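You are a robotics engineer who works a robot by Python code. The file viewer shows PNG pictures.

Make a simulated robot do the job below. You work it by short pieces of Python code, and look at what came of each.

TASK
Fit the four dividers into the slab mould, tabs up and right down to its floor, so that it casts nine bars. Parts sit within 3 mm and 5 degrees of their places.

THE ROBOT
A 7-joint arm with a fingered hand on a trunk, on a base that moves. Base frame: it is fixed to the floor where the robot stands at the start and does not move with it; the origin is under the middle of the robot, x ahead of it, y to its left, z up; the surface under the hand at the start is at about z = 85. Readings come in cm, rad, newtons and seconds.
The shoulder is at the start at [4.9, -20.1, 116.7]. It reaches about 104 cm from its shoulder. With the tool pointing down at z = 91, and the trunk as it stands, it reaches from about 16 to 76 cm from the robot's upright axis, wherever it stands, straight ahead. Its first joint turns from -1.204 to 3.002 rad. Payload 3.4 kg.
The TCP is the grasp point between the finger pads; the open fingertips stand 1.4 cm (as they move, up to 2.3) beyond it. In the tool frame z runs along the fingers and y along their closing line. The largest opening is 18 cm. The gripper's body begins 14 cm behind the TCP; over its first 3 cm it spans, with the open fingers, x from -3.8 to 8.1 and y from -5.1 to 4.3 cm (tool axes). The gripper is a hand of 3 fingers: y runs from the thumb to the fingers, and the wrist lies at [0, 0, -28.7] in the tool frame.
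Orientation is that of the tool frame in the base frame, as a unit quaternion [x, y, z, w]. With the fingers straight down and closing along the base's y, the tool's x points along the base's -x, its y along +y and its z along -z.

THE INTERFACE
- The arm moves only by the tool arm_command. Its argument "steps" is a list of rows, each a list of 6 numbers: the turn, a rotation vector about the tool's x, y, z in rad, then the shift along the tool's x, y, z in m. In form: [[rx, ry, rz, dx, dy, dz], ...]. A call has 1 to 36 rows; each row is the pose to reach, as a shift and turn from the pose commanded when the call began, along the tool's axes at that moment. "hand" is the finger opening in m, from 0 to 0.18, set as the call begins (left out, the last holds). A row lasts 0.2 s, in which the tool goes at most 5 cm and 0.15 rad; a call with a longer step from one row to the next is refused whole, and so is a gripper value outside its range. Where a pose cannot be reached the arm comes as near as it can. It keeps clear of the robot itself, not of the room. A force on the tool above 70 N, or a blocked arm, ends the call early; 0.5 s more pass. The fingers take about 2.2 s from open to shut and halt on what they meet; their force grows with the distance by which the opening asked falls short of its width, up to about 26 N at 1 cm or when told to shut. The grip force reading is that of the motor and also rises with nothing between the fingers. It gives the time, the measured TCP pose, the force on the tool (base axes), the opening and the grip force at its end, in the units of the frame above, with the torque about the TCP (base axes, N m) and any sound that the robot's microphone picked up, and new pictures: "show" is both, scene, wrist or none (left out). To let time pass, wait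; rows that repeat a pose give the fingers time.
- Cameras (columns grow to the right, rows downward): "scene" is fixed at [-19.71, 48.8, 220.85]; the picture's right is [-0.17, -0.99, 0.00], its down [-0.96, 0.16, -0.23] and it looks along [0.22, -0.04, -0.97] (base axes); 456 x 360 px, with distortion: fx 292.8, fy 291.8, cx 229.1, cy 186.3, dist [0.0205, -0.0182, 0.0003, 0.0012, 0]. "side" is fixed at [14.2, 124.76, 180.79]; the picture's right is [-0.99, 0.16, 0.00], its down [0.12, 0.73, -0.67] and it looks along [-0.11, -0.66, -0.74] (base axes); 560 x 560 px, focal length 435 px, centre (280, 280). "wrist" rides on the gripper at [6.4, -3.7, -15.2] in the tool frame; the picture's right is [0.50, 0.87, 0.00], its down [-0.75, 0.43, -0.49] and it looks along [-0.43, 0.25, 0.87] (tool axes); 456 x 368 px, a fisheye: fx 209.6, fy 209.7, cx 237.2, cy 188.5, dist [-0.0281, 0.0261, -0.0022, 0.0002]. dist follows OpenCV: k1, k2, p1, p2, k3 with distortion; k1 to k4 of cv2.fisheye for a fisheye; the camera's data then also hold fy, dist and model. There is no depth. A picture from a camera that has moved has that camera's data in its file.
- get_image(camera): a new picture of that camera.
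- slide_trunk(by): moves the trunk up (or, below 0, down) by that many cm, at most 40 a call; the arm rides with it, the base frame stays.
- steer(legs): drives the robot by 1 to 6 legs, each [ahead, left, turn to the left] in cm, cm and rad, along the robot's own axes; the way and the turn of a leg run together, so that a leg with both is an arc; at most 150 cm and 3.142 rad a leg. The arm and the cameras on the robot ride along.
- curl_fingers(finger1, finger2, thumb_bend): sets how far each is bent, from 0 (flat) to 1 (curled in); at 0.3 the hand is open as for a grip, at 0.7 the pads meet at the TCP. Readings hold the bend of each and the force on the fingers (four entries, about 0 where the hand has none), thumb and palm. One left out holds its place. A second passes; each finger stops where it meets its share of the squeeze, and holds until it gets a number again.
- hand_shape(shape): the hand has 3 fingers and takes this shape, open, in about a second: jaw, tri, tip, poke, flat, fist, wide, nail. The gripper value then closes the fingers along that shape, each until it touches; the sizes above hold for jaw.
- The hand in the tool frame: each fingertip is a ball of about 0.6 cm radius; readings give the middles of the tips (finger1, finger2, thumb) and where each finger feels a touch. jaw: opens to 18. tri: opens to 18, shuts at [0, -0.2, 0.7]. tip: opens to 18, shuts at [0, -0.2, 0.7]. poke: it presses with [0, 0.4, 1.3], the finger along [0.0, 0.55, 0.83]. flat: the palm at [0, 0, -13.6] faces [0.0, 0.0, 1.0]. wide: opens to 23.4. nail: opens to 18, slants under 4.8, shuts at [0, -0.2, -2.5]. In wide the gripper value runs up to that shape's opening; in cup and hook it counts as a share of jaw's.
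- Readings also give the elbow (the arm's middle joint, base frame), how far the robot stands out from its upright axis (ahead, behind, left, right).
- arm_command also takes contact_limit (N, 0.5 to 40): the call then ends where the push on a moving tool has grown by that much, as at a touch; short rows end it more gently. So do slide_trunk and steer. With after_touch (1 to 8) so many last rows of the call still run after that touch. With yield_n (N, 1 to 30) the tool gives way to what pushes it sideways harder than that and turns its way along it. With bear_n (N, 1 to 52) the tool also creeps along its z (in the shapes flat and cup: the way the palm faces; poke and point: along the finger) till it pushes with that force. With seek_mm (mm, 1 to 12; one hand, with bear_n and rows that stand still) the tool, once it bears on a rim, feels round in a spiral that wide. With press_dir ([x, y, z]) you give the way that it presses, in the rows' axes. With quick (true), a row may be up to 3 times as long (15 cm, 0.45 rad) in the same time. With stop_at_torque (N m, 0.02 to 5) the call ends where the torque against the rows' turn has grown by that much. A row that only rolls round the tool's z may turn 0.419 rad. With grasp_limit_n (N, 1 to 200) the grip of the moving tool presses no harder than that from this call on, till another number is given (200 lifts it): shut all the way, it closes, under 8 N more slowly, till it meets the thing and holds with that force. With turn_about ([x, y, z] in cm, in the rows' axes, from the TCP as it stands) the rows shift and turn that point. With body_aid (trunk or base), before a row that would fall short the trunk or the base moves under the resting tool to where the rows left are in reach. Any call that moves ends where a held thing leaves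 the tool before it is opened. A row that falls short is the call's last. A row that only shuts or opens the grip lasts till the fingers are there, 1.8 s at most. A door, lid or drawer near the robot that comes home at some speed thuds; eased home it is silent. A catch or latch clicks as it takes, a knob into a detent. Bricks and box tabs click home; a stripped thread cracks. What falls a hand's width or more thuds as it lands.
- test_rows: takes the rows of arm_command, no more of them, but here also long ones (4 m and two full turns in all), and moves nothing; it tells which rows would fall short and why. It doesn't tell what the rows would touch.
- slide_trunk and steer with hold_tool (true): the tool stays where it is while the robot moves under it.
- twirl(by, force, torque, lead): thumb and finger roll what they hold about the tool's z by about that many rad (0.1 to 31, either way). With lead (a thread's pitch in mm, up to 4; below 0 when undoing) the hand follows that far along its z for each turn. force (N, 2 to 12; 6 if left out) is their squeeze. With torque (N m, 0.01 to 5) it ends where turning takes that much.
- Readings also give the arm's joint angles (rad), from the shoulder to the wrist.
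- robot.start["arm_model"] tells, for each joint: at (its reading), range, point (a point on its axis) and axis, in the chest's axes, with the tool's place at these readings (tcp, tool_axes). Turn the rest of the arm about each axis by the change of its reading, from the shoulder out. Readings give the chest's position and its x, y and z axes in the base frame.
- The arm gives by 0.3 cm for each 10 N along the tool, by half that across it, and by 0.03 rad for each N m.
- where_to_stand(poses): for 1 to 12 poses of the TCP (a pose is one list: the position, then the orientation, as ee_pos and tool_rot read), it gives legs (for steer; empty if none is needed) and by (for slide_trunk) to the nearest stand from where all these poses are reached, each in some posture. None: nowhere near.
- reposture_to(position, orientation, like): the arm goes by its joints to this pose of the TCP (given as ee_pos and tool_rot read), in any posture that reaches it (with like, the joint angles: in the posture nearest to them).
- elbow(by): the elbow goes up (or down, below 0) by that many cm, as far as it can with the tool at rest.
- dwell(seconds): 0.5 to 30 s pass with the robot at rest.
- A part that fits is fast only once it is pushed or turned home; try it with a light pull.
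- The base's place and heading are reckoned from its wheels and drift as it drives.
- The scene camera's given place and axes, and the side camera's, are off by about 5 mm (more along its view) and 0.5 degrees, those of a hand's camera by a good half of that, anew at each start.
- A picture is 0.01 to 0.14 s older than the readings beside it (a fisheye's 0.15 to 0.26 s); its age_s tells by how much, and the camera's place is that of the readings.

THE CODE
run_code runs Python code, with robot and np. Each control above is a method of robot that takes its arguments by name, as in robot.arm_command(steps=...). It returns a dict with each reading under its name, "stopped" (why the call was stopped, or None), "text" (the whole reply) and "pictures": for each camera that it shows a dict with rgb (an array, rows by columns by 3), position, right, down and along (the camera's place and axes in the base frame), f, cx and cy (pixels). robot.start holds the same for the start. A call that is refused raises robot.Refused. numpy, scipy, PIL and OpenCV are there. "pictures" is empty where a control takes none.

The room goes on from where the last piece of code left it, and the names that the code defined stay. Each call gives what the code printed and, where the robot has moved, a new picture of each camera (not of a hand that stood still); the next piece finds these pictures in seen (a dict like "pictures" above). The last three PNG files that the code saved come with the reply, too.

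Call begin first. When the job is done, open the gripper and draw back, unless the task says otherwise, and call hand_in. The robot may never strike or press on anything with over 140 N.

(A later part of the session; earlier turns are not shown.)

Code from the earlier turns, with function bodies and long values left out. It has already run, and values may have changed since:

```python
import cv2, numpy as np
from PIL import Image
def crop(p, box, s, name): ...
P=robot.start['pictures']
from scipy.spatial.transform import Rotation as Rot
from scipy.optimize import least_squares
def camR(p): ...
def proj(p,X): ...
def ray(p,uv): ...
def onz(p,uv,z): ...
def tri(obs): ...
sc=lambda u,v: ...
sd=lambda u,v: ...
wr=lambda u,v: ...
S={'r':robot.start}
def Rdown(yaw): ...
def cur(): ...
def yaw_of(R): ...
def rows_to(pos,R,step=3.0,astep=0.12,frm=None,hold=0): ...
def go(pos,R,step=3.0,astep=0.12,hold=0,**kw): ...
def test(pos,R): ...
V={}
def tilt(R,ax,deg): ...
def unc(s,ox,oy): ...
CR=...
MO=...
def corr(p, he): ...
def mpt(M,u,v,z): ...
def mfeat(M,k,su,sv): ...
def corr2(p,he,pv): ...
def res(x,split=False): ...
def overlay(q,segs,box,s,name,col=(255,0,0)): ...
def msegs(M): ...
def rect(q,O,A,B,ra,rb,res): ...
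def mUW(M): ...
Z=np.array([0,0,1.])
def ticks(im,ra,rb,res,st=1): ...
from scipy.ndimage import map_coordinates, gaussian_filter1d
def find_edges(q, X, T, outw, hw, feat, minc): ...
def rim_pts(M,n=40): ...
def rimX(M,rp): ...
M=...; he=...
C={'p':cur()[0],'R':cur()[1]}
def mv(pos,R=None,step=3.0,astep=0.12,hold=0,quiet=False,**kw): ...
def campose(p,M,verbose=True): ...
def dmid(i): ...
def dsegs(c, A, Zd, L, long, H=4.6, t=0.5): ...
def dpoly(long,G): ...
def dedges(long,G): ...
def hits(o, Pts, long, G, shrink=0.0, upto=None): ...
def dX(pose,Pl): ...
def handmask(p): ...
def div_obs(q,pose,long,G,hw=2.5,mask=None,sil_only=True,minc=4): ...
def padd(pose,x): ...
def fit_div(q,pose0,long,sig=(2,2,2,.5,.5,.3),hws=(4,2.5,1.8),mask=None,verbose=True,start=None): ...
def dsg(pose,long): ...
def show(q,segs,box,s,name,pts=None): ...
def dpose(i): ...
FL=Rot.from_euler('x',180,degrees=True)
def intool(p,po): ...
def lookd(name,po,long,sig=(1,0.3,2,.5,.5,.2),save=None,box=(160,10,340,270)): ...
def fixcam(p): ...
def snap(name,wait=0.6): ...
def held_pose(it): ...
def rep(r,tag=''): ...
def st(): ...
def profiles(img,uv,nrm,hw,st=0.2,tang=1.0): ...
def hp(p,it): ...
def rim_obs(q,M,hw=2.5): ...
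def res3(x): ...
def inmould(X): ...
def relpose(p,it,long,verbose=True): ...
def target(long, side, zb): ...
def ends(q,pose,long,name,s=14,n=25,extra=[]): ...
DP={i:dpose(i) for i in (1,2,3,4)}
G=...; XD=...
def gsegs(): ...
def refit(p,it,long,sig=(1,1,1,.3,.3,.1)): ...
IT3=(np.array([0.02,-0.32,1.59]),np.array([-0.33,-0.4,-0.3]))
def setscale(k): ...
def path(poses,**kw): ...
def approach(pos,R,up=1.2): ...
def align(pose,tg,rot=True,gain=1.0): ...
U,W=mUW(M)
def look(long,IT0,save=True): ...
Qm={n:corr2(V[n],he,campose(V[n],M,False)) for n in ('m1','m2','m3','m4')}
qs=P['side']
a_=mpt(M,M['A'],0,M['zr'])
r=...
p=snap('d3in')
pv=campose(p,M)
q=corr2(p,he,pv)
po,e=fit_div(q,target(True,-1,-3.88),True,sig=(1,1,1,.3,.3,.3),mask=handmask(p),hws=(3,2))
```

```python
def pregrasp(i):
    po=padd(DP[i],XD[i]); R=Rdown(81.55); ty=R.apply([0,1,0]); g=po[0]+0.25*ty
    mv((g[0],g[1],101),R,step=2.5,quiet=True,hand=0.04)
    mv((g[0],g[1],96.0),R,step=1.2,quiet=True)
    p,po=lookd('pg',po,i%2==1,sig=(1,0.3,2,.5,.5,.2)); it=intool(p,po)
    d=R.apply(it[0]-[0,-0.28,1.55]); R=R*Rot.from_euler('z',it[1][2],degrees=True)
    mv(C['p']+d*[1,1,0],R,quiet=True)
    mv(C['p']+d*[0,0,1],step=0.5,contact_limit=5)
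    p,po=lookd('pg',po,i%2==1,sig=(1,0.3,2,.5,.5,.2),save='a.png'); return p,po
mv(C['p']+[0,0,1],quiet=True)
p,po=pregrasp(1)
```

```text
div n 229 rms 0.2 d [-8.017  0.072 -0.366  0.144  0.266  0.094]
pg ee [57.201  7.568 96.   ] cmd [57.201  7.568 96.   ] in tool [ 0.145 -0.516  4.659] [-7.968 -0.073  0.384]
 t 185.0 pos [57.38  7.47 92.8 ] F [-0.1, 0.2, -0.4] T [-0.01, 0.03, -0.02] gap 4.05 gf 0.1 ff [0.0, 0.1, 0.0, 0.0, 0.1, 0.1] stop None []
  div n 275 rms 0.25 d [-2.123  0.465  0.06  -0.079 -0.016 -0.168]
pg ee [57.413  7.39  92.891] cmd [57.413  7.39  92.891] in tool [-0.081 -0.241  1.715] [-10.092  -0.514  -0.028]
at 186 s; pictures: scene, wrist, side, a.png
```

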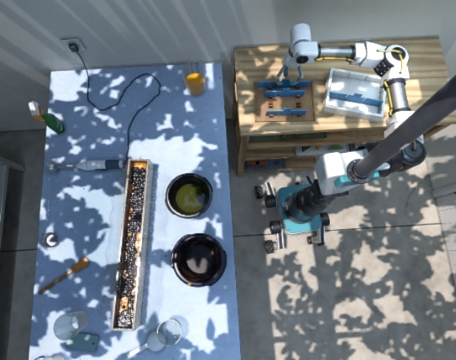

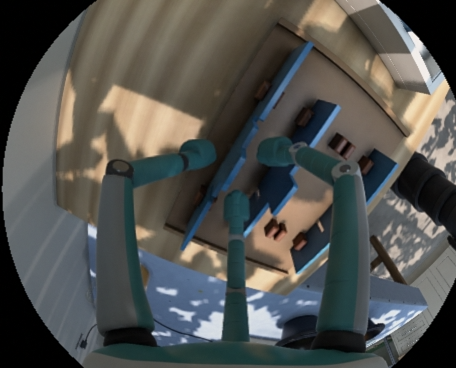

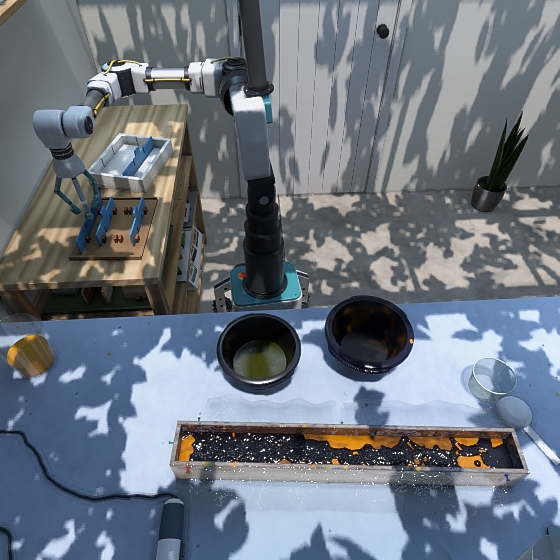

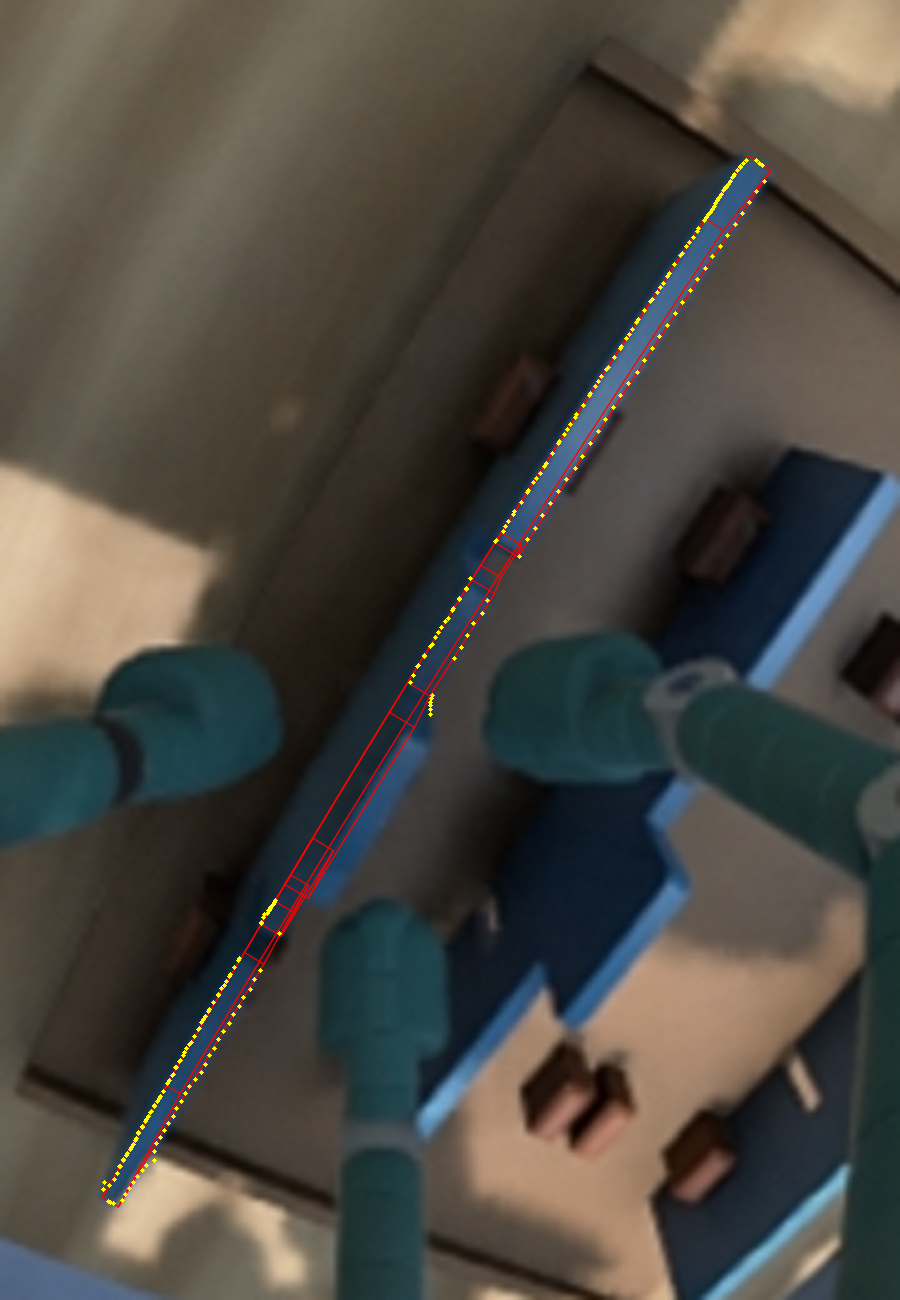

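```python
def fit_div(q,pose0,long,sig=(2,2,2,.5,.5,.3),hws=(2.5,1.8,1.6),mask=None,verbose=True,start=None):
    x=np.zeros(6) if start is None else start; sg=np.array(sig,float)*[1/57.3,1/57.3,1/57.3,1,1,1]; E=dedges(long,G)
    for hw in hws:
        k,f,e,n=div_obs(q,padd(pose0,x),long,G,hw,mask,minc=1.0); Pl=E[k,0]*(1-f[:,None])+E[k,1]*f[:,None]
        s=least_squares(lambda x:np.r_[((proj(q,dX(padd(pose0,x),Pl))-e)*n).sum(1),x/sg*0.5],x,loss='soft_l1',f_scale=0.4); x=s.x
    if verbose: print('  div n',len(k),'rms',round(s.fun[:-6].std(),2),'d',x*[57.3,57.3,57.3,1,1,1])
    return padd(pose0,x),e
q=corr(p,he); po,e=fit_div(q,hp(p,(np.array([0,-0.28,1.6]),np.zeros(3))),True,sig=(0.3,0.3,1,.3,.3,.2),mask=handmask(p)); print(*intool(p,po))
show(q,dsg(po,True),(160,10,340,270),5,'a.png',e)
```

```text
div n 243 rms 0.3 d [-0.317  0.363  0.069 -0.066 -0.034 -0.061]
[-0.066 -0.246  1.661] [-0.317 -0.363 -0.069]
at 186 s; pictures: a.png
```

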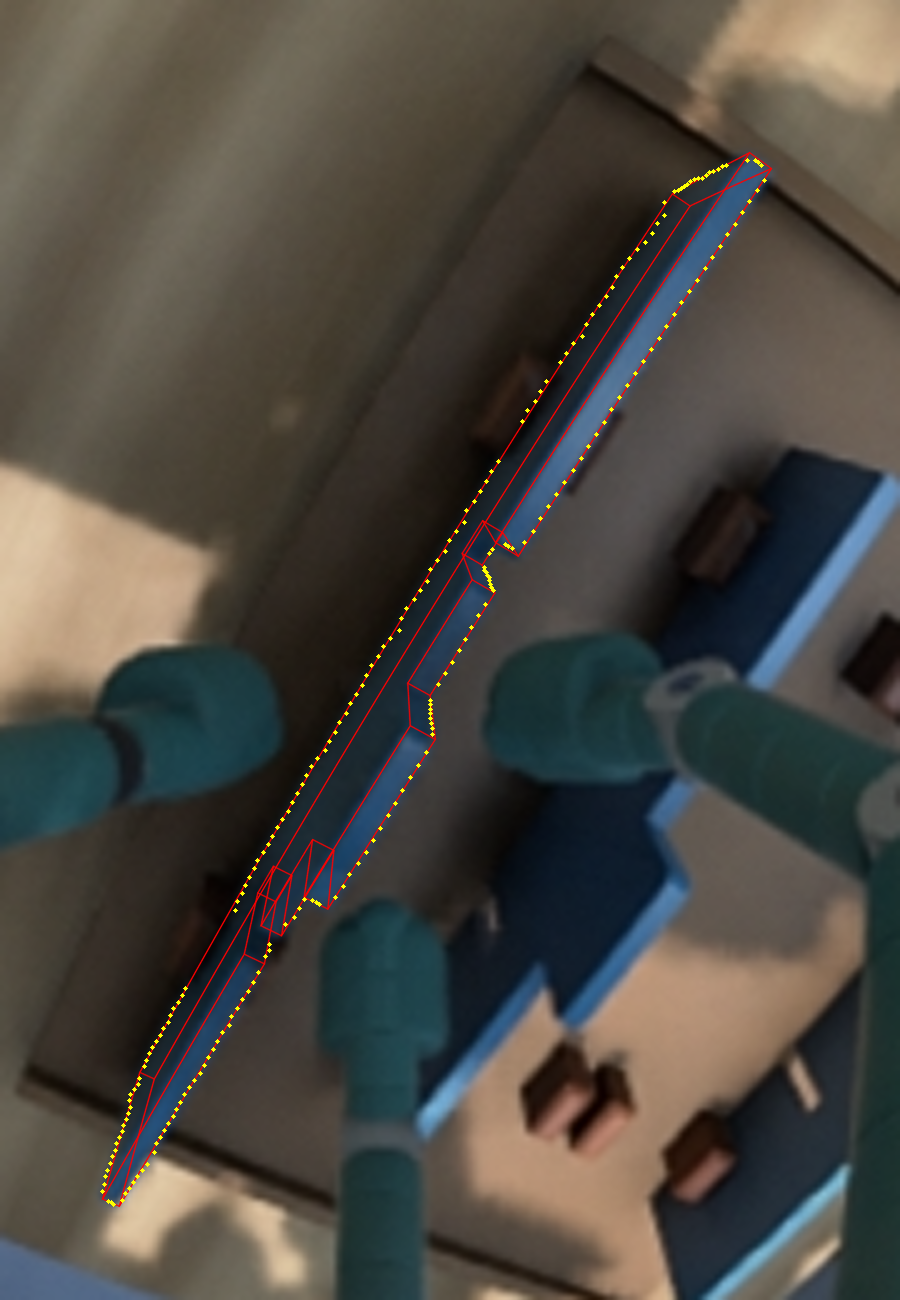

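```python
def griplift(long):
    r=mv(C['p'],hold=2,hand=0.0,grasp_limit_n=14)
    it=(np.array([0,-0.3,1.55]),np.zeros(3))
    for dz,wait in ((0.7,3),(0.6,1),(0.6,1),(0.8,2)):
        r=mv(C['p']+[0,0,dz],step=0.3,quiet=True)
        if r['stopped']: return None
        p=snap('last',wait); it=refit(p,it,long,sig=(1,1,1,.3,.3,.2)); st()
        if it[0][2]>2.0: return None
    show(corr(p,he),dsg(hp(p,it),long),(160,10,340,270),5,'a.png')
    return it
mv(C['p']+[0,0,-0.15],quiet=True)
IT1=griplift(True)
```

```text
t 188.3 pos [57.46  7.46 92.7 ] F [-0.06, -0.09, -0.1] T [-0.02, 0.04, 0.0] gap 0.65 gf 13.8 ff [0.0, 0.0, 0.0, 0.0, 12.7, 0.0] stop None []
  in tool [ 0.018 -0.36   1.448] [-1.166 -0.236 -0.238]
   t 192.3 F [-0.03, 0.0, -0.59] gap 0.66 ff [0.0, 0.0, 0.1, 0.1, 12.9, 0.0] tips [[0.46, 0.32, 0.54], [-0.35, 0.32, 0.62], [-0.01, -0.92, 0.57]] touch [None, None, [-0.01, -0.57, 0.6]]
  in tool [ 0.031 -0.357  1.476] [-1.062 -0.408 -0.194]
   t 194.0 F [-0.02, 0.01, -0.73] gap 0.66 ff [0.0, 0.1, 0.1, 0.1, 12.9, 0.1] tips [[0.46, 0.32, 0.54], [-0.35, 0.32, 0.62], [-0.01, -0.92, 0.57]] touch [None, None, [-0.02, -0.61, 0.57]]
  in tool [-0.003 -0.357  1.466] [-0.924 -0.267 -0.58 ]
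   t 196.0 F [-0.18, 0.11, -0.2] gap 0.66 ff [0.1, 0.1, 0.0, 0.0, 12.8, 0.0] tips [[0.46, 0.32, 0.54], [-0.35, 0.32, 0.62], [-0.01, -0.92, 0.57]] touch [None, None, [0.02, -0.6, 0.58]]
  in tool [ 0.021 -0.355  1.48 ] [-0.918 -0.296 -0.66 ]
   t 199.2 F [0.01, -0.08, -0.4] gap 0.66 ff [0.1, 0.1, 0.0, 0.0, 12.8, 0.0] tips [[0.46, 0.32, 0.54], [-0.35, 0.32, 0.62], [-0.01, -0.92, 0.57]] touch [None, None, [-0.02, -0.64, 0.6]]
at 199 s; pictures: scene, wrist, side, a.png
```

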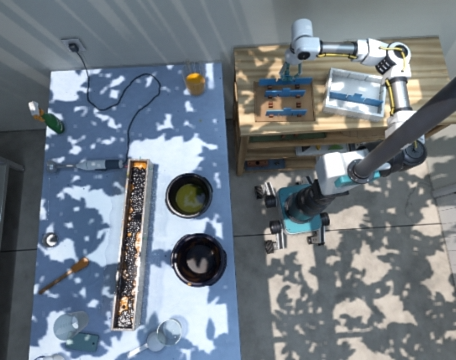

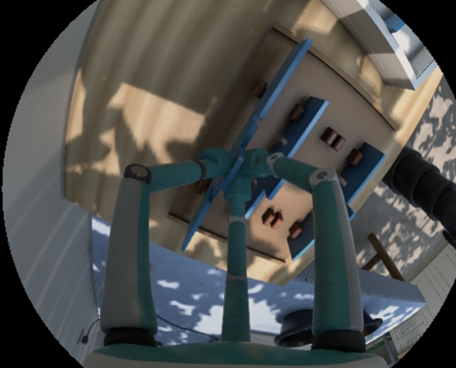

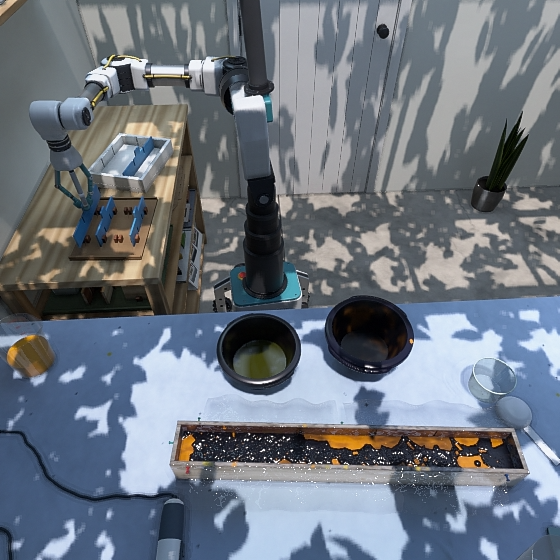

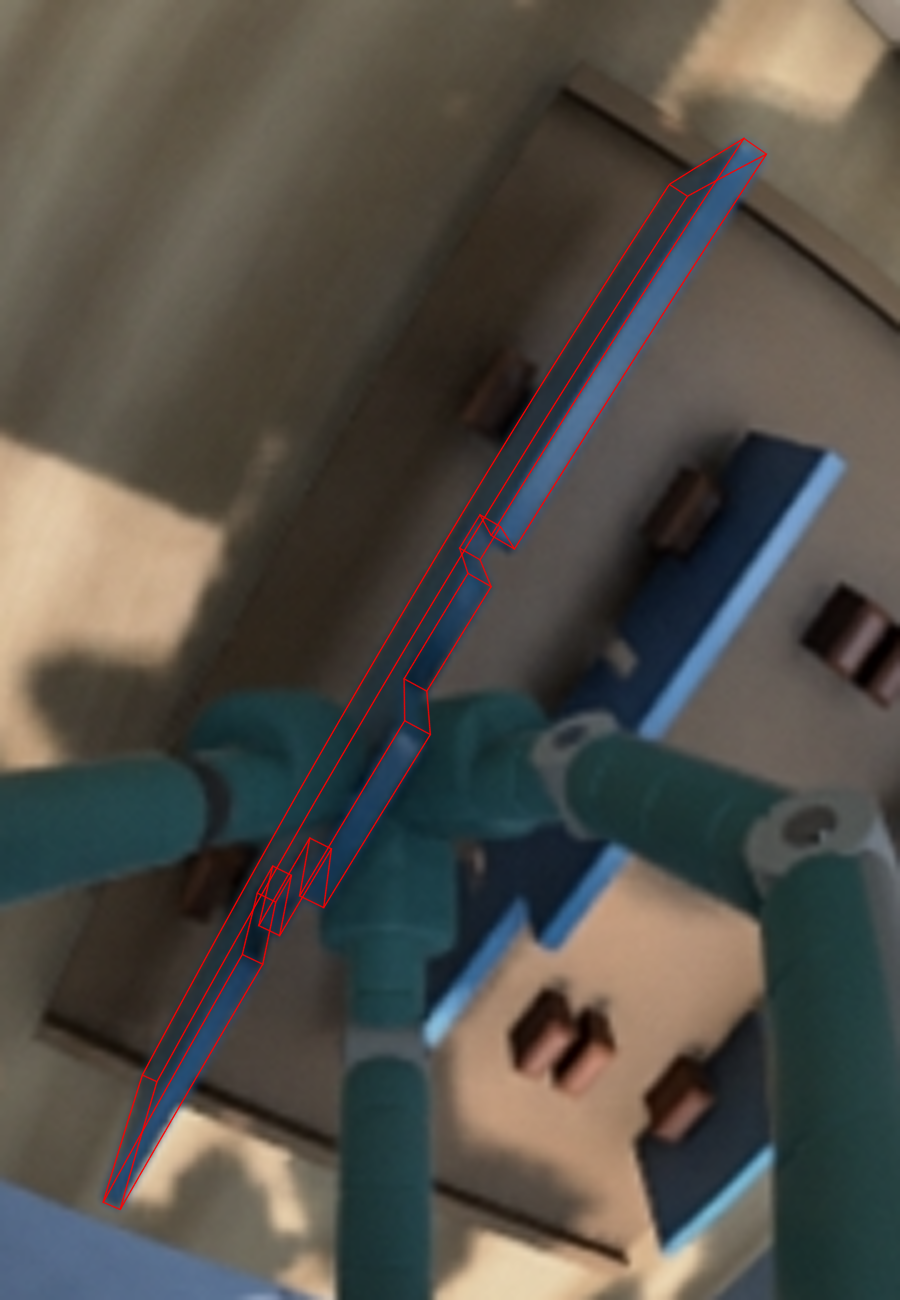

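```python
def toolfor(tg,it):
    R=tg[1]*FL.inv()*Rot.from_rotvec(np.radians(it[1])).inv(); return tg[0]-R.apply(it[0]),R
r=mv([C['p'][0],C['p'][1],102.3],step=0.4)
if not r['stopped']:
    p=snap('last'); IT1=refit(p,IT1,True)
    g,R=toolfor(target(True,1,1.5),IT1); g=g-[0.1,-0.2,0]
    r=mv([g[0],g[1],102.3],R,step=1.1,astep=0.03)
    if not r['stopped']:
        mv(g,step=0.4,contact_limit=3)
        it,pose=look(True,IT1)
```

```text
t 203.2 pos [ 57.26   7.44 102.28] F [0.0, 0.1, -0.3] T [-0.04, -0.03, 0.01] gap 0.66 gf 14.0 ff [0.1, 0.0, 0.1, 0.1, 12.9, 0.1] stop None []
  in tool [ 0.028 -0.356  1.474] [-0.85  -0.275 -0.701]
 t 210.6 pos [ 49.16 -26.45 102.14] F [0.4, 0.1, -0.9] T [-0.04, 0.04, -0.02] gap 0.66 gf 14.0 ff [0.0, 0.0, 0.1, 0.0, 12.8, 0.1] stop None []
 t 212.7 pos [ 49.05 -26.54  98.96] F [0.4, -0.9, -1.2] T [0.0, 0.03, -0.02] gap 0.66 gf 14.3 ff [0.0, 0.1, 0.0, 0.0, 12.8, 0.0] stop None []
  in tool [-0.038 -0.345  1.499] [-0.666  0.207 -0.912]
  pv [-0.436 -0.286  0.307  0.068 -0.006 -0.2  ] 
  bottom [-12.442   3.269   1.452] [12.767  3.045  1.103]  top [-12.374   3.217   6.37 ] [12.834  2.993  6.021]
  F [-0.01, -0.45, -0.73] T [0.0, -0.03, 0.0] ff [0.1, 0.0, 0.0, 0.0, 12.7, 0.0]
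at 213 s; pictures: scene, wrist, side, a.png
```

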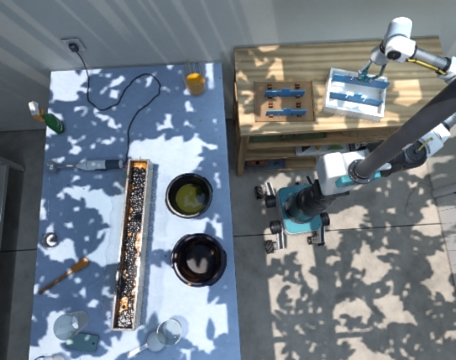

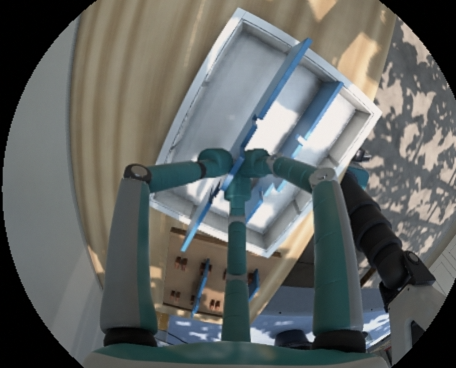

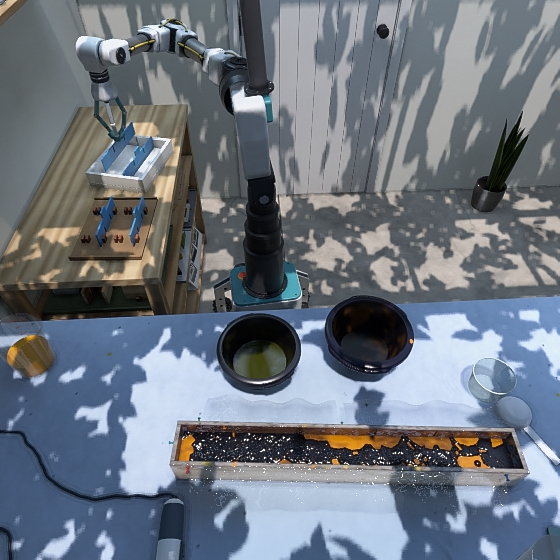

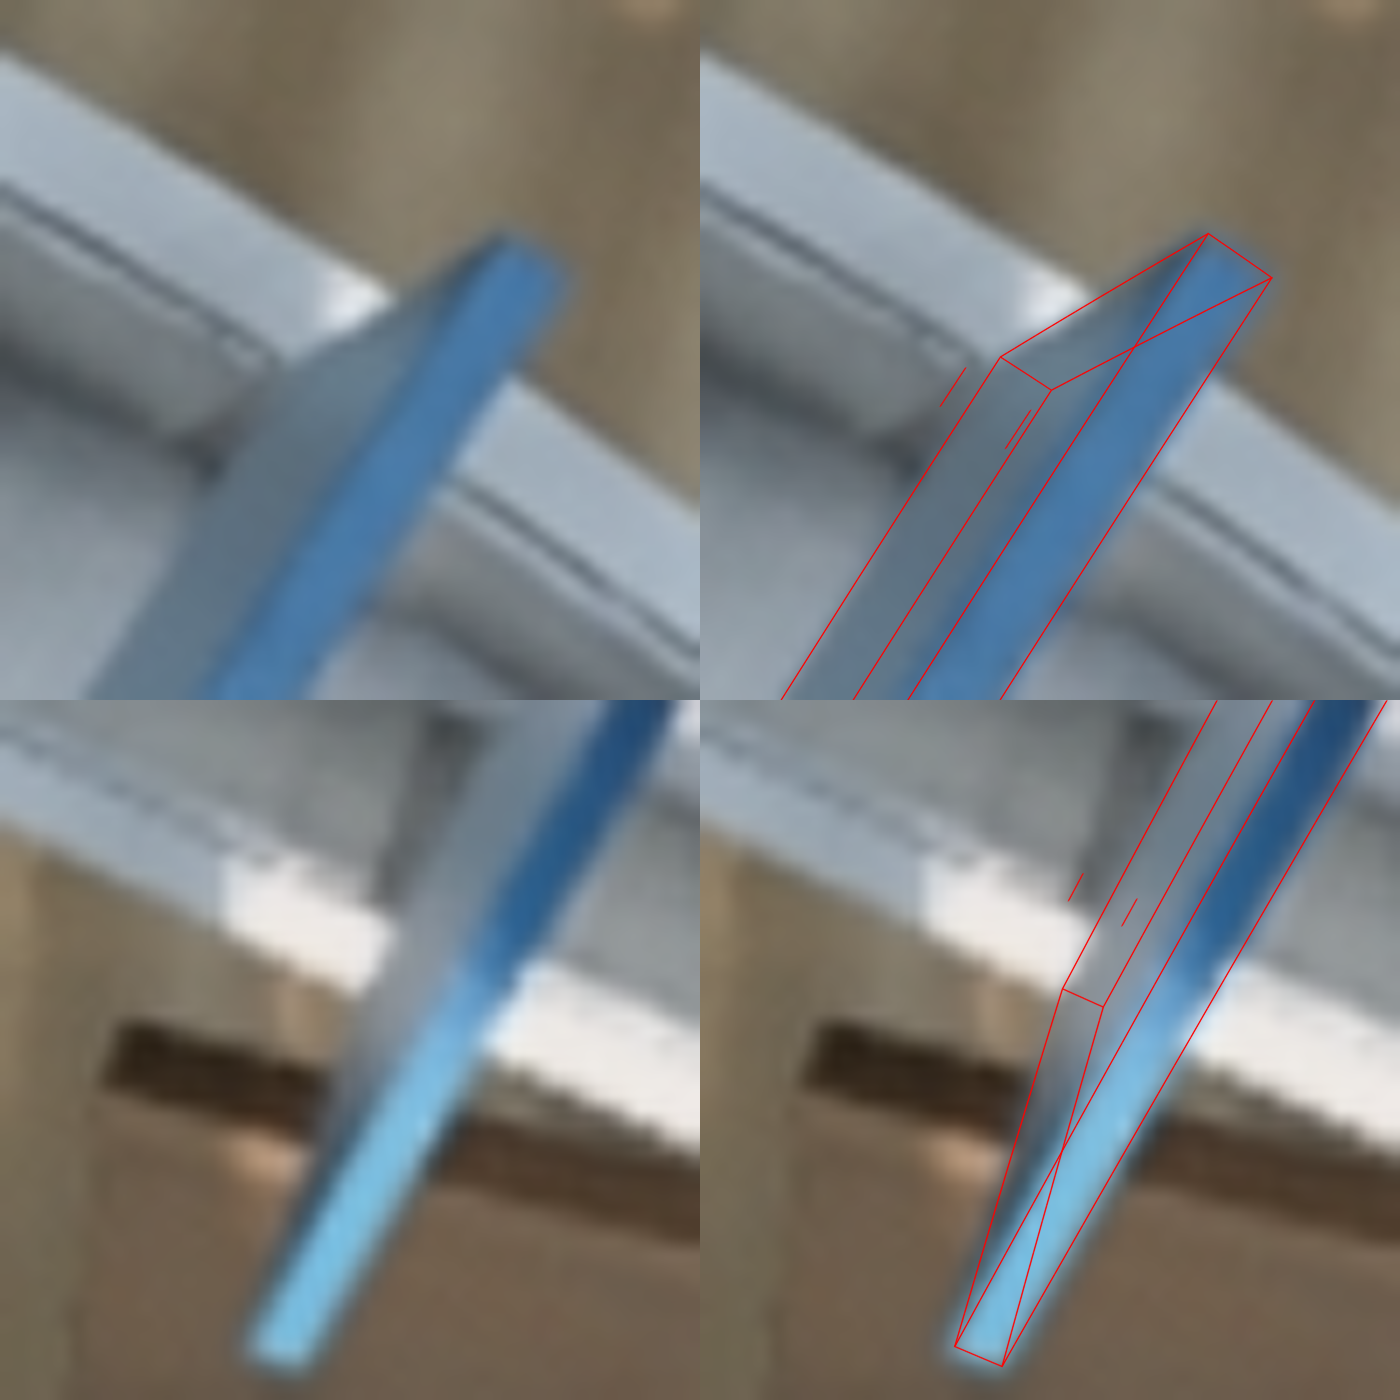

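```python
IT1=it
def err(pose,long,side):
    h=(G['Ll'] if long else G['Ls'])/2; e=np.array([inmould(dX(pose,[sx*h,0,-G['H']])) for sx in (1,-1)])
    return (e[:,0].mean(),e[:,1]-side*M['gv']) if long else (e[:,1].mean(),e[:,0]-side*M['gu'])
align(pose,target(True,1,0.35),rot=True,gain=0.9)
it,pose=look(True,IT1)
for k in range(4):
    l,s_=err(pose,True,1); print('err',l,s_)
    if abs(l)<0.1 and np.abs(s_).max()<0.07: break
    align(pose,target(True,1,0.3),rot=False,gain=0.7); it,pose=look(True,IT1)
```

```text
move [ 0.018 -0.272 -0.923] [ 0.954  0.284 -0.514]
  in tool [-0.03  -0.348  1.487] [-0.616  0.337 -0.953]
  pv [-0.293 -0.289  0.176  0.12   0.105 -0.058] 
  bottom [-12.473   3.2     0.613] [12.739  3.216  0.581]  top [-12.466   3.195   5.532] [12.746  3.211  5.499]
  F [-0.09, 0.24, -0.92] T [0.01, -0.04, -0.03] ff [0.0, 0.0, 0.1, 0.0, 12.7, 0.1]
err 0.13340987591894127 [-0.003  0.013]
  move [-0.053 -0.123 -0.297] [0.    0.    0.036]
  in tool [-0.034 -0.348  1.487] [-0.584  0.386 -0.984]
  pv [-0.124 -0.175  0.166  0.072  0.06  -0.109] 
  bottom [-12.613   3.163   0.337] [12.599  3.159  0.334]  top [-12.612   3.169   5.256] [12.599  3.165  5.253]
  F [0.06, -0.22, -0.47] T [0.02, 0.03, -0.03] ff [0.0, 0.0, 0.1, 0.1, 12.7, 0.0]
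err -0.007119812158339123 [-0.04  -0.044]
at 219 s; pictures: scene, wrist, side, a.png
```

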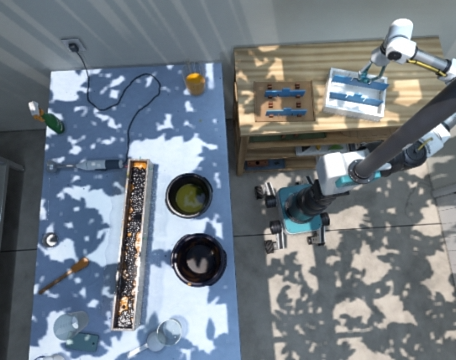

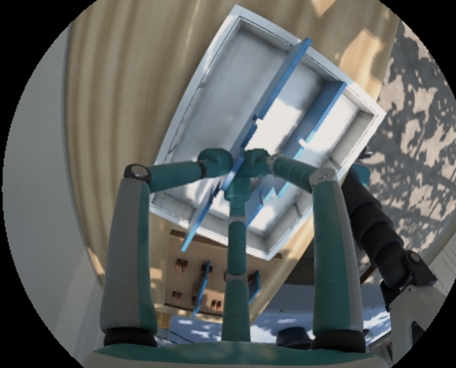

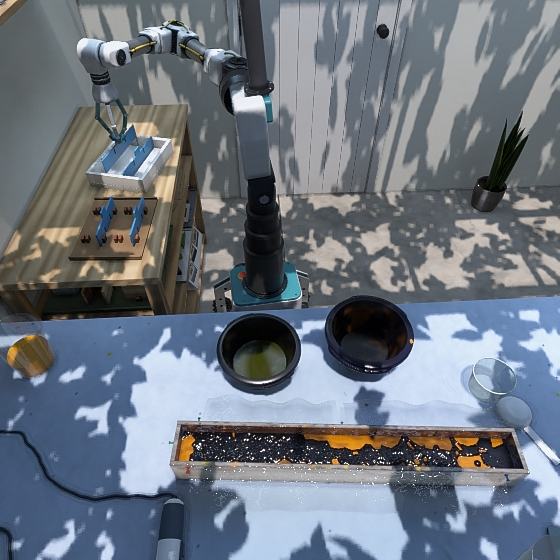

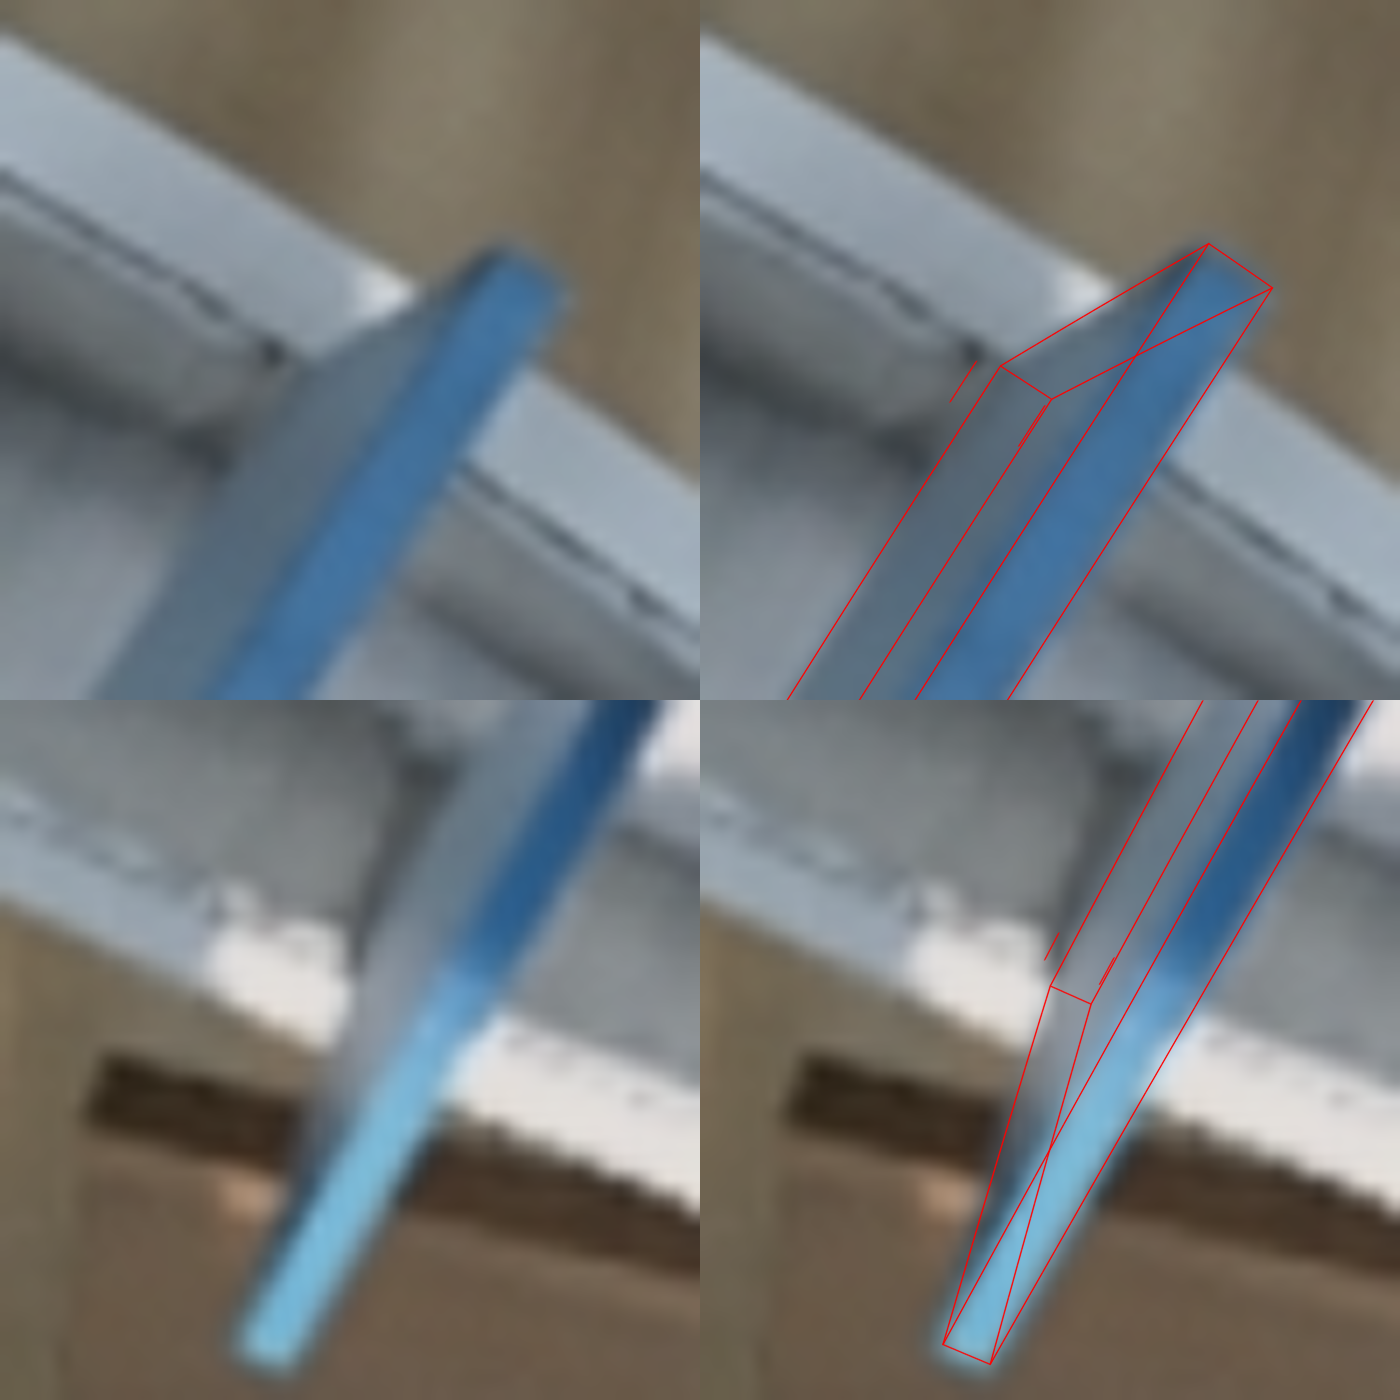

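```python
IT1=it
def lower(long,IT0,steps,first=np.zeros(3)):
    for k,dz in enumerate(steps):
        r=mv(C['p']+first*(k==0)+[0,0,-dz],step=0.15,quiet=True,contact_limit=3.5)
        it,pose=look(long,IT0,False)
        if r['stopped'] or abs(it[1][1]-IT0[1][1])>0.8: print('halt'); break
    crop(V['last'],(90,0,400,300),4,'a.png'); return it,pose
it,pose=lower(True,IT1,(0.7,1.3,1.5),-0.03*U)
```

```text
in tool [-0.108 -0.32   1.604] [-0.527 -0.645 -1.277]
  pv [-0.005 -0.191  0.186  0.072 -0.018 -0.118] 
  bottom [-12.536   3.237  -0.739] [12.671  3.093 -0.238]  top [-12.633   3.24    4.178] [12.573  3.097  4.679]
  F [0.02, -0.06, -0.49] T [0.01, -0.04, 0.03] ff [0.1, 0.1, 0.0, 0.1, 12.7, 0.0]
halt
at 221 s; pictures: scene, wrist, side, a.png
```

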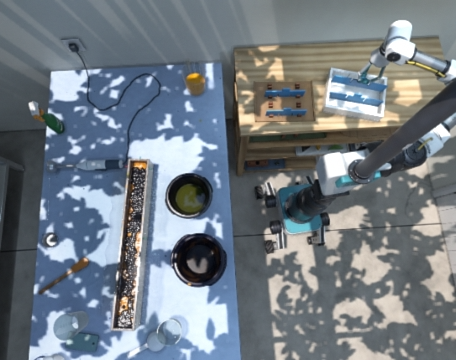

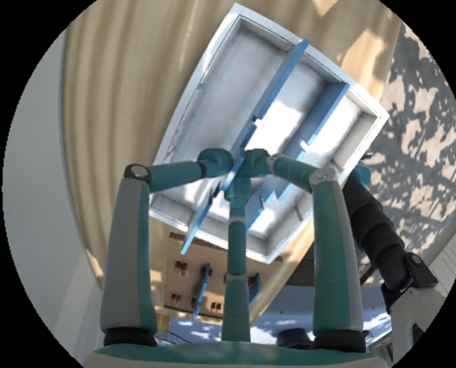

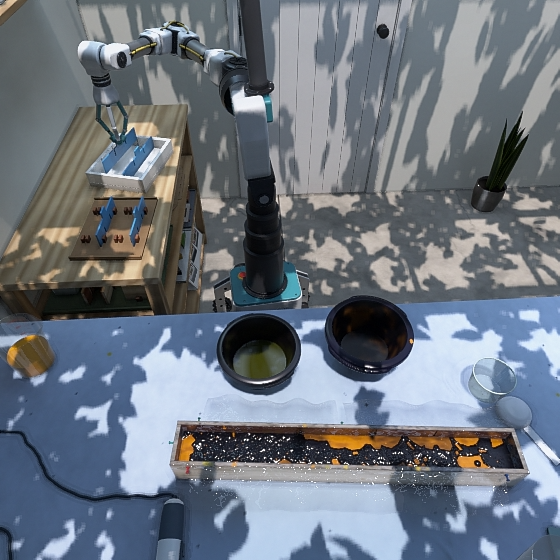

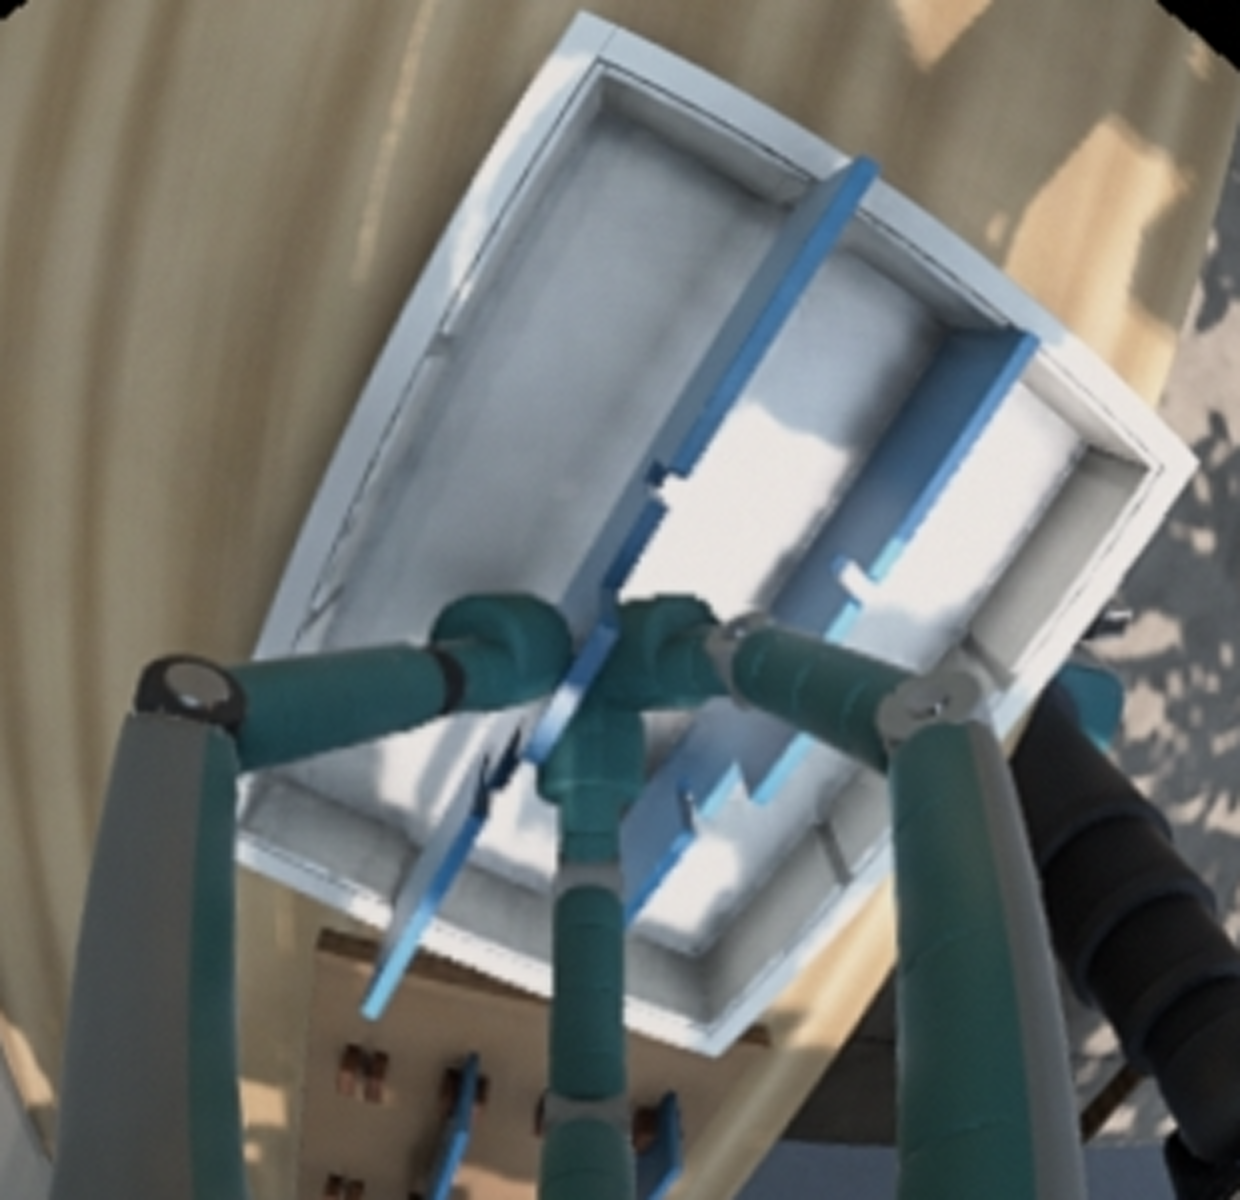

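```python
p=V['last']; it=refit(p,it,True,sig=(1,2,1,.3,.3,.1)); it=refit(p,it,True,sig=(1,2,1,.3,.3,.1)); pose,q,e=relpose(p,it,True); ends(q,pose,True,'a.png',extra=gsegs())
```

```text
in tool [-0.115 -0.314  1.639] [-0.516 -0.463 -1.308]
  in tool [-0.117 -0.311  1.651] [-0.509 -0.409 -1.319]
  pv [-0.005 -0.191  0.186  0.072 -0.018 -0.118] 
  bottom [-12.548   3.239  -0.734] [12.66   3.077 -0.337]  top [-12.625   3.241   4.184] [12.583  3.079  4.581]
at 221 s; pictures: a.png
```

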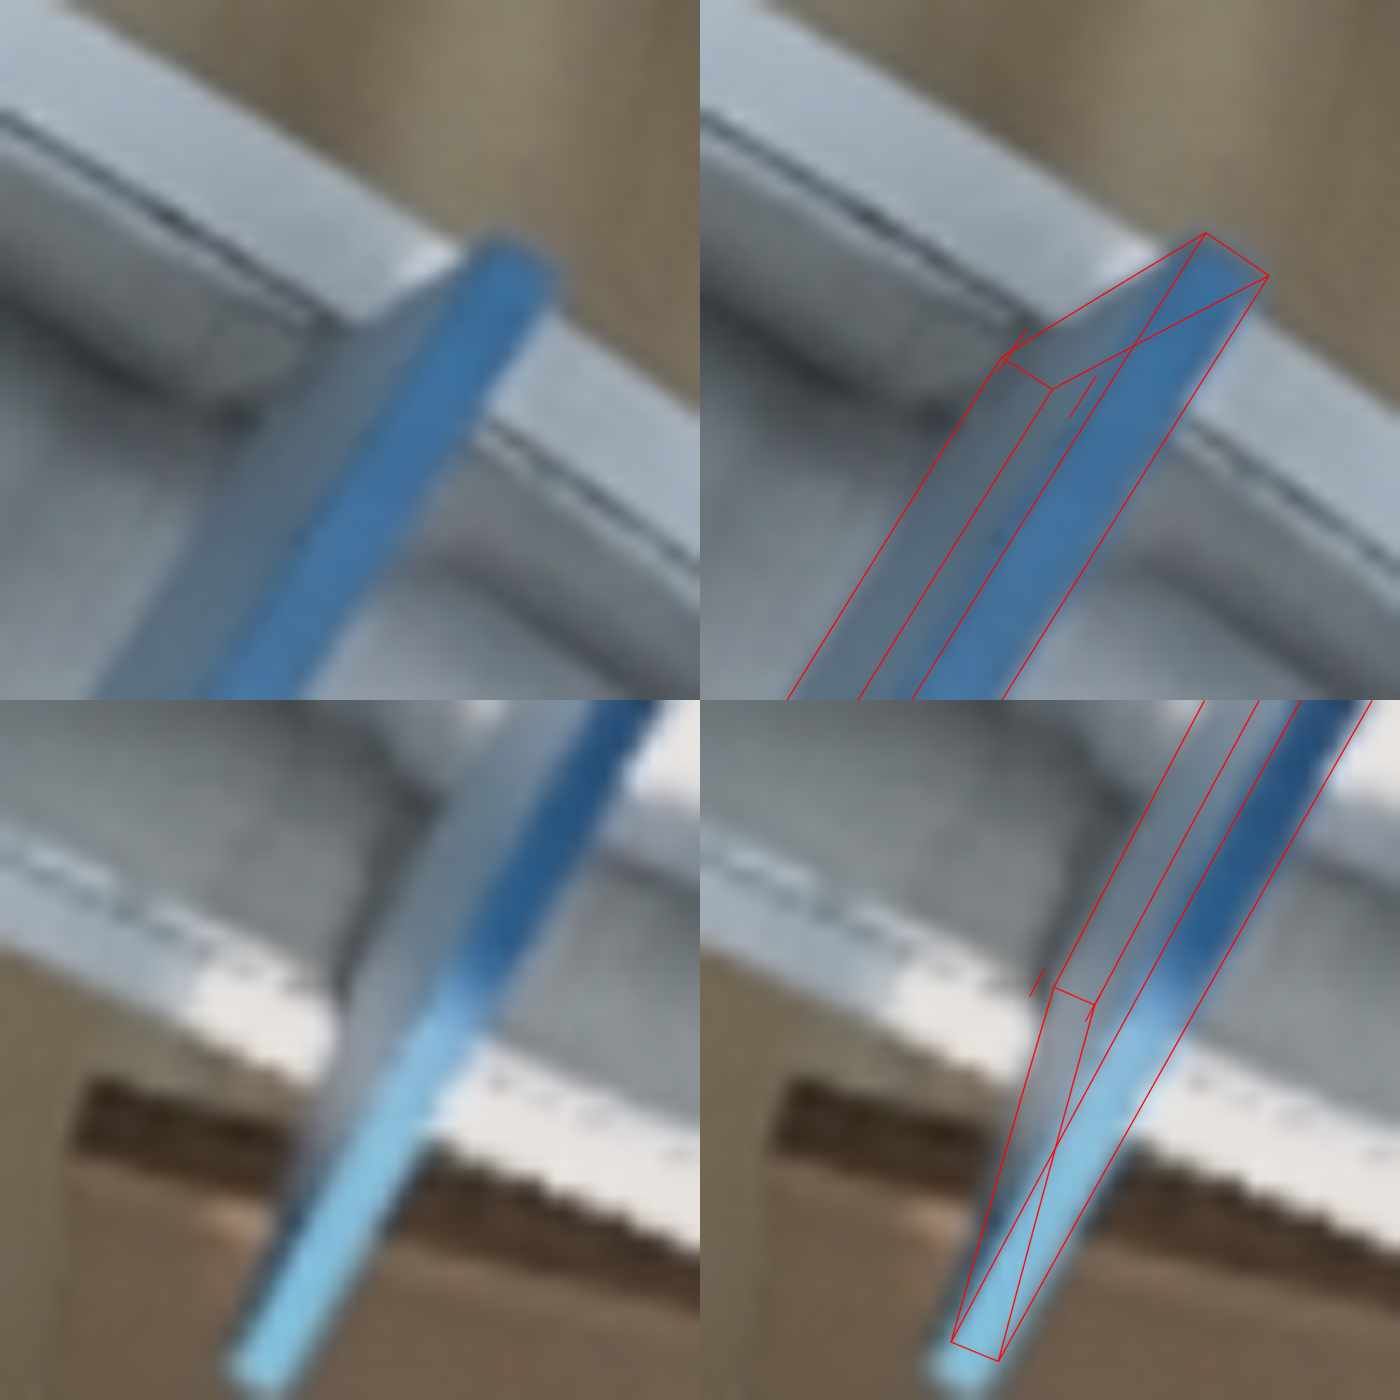

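```python
def endpx(p,it,long):
    # where the top face's two ends lie along the model's top line (cm in model coordinates)
    q=corr(p,he); pose=hp(p,it); h=(G['Ll'] if long else G['Ls'])/2; out=[]
    for sx in (1,-1):
        xs=np.arange(h-2,h+2.5,0.02); uv=proj(q,dX(pose,np.c_[sx*xs,0*xs,0*xs]))
        pr=np.stack([map_coordinates(p['rgb'][...,c].astype(float),[uv[:,1],uv[:,0]],order=3,mode='nearest') for c in range(3)],-1)
        b=gaussian_filter1d(pr[:,2]-pr[:,0],3,order=1); out.append(round(float(xs[b.argmin()]-h),2))
    return out
print('now',endpx(V['last'],IT1,True))
mv(C['p']-0.12*U+0.05*W,step=0.05,quiet=True,contact_limit=4)
it,pose=look(True,IT1); print(endpx(V['last'],IT1,True))
```

```text
now [-0.22, 0.66]
  in tool [-0.048 -0.346  1.487] [-0.508  0.059 -1.017]
  pv [-0.175 -0.143  0.19   0.087  0.038 -0.147] 
  bottom [-12.742   3.25   -0.459] [12.47   3.221 -0.344]  top [-12.764   3.251   4.46 ] [12.448  3.221  4.574]
  F [0.33, 0.52, -0.52] T [0.01, -0.01, 0.01] ff [0.0, 0.0, 0.0, 0.1, 12.9, 0.0]
[-0.06, 0.24]
at 223 s; pictures: scene, wrist, side, a.png
```

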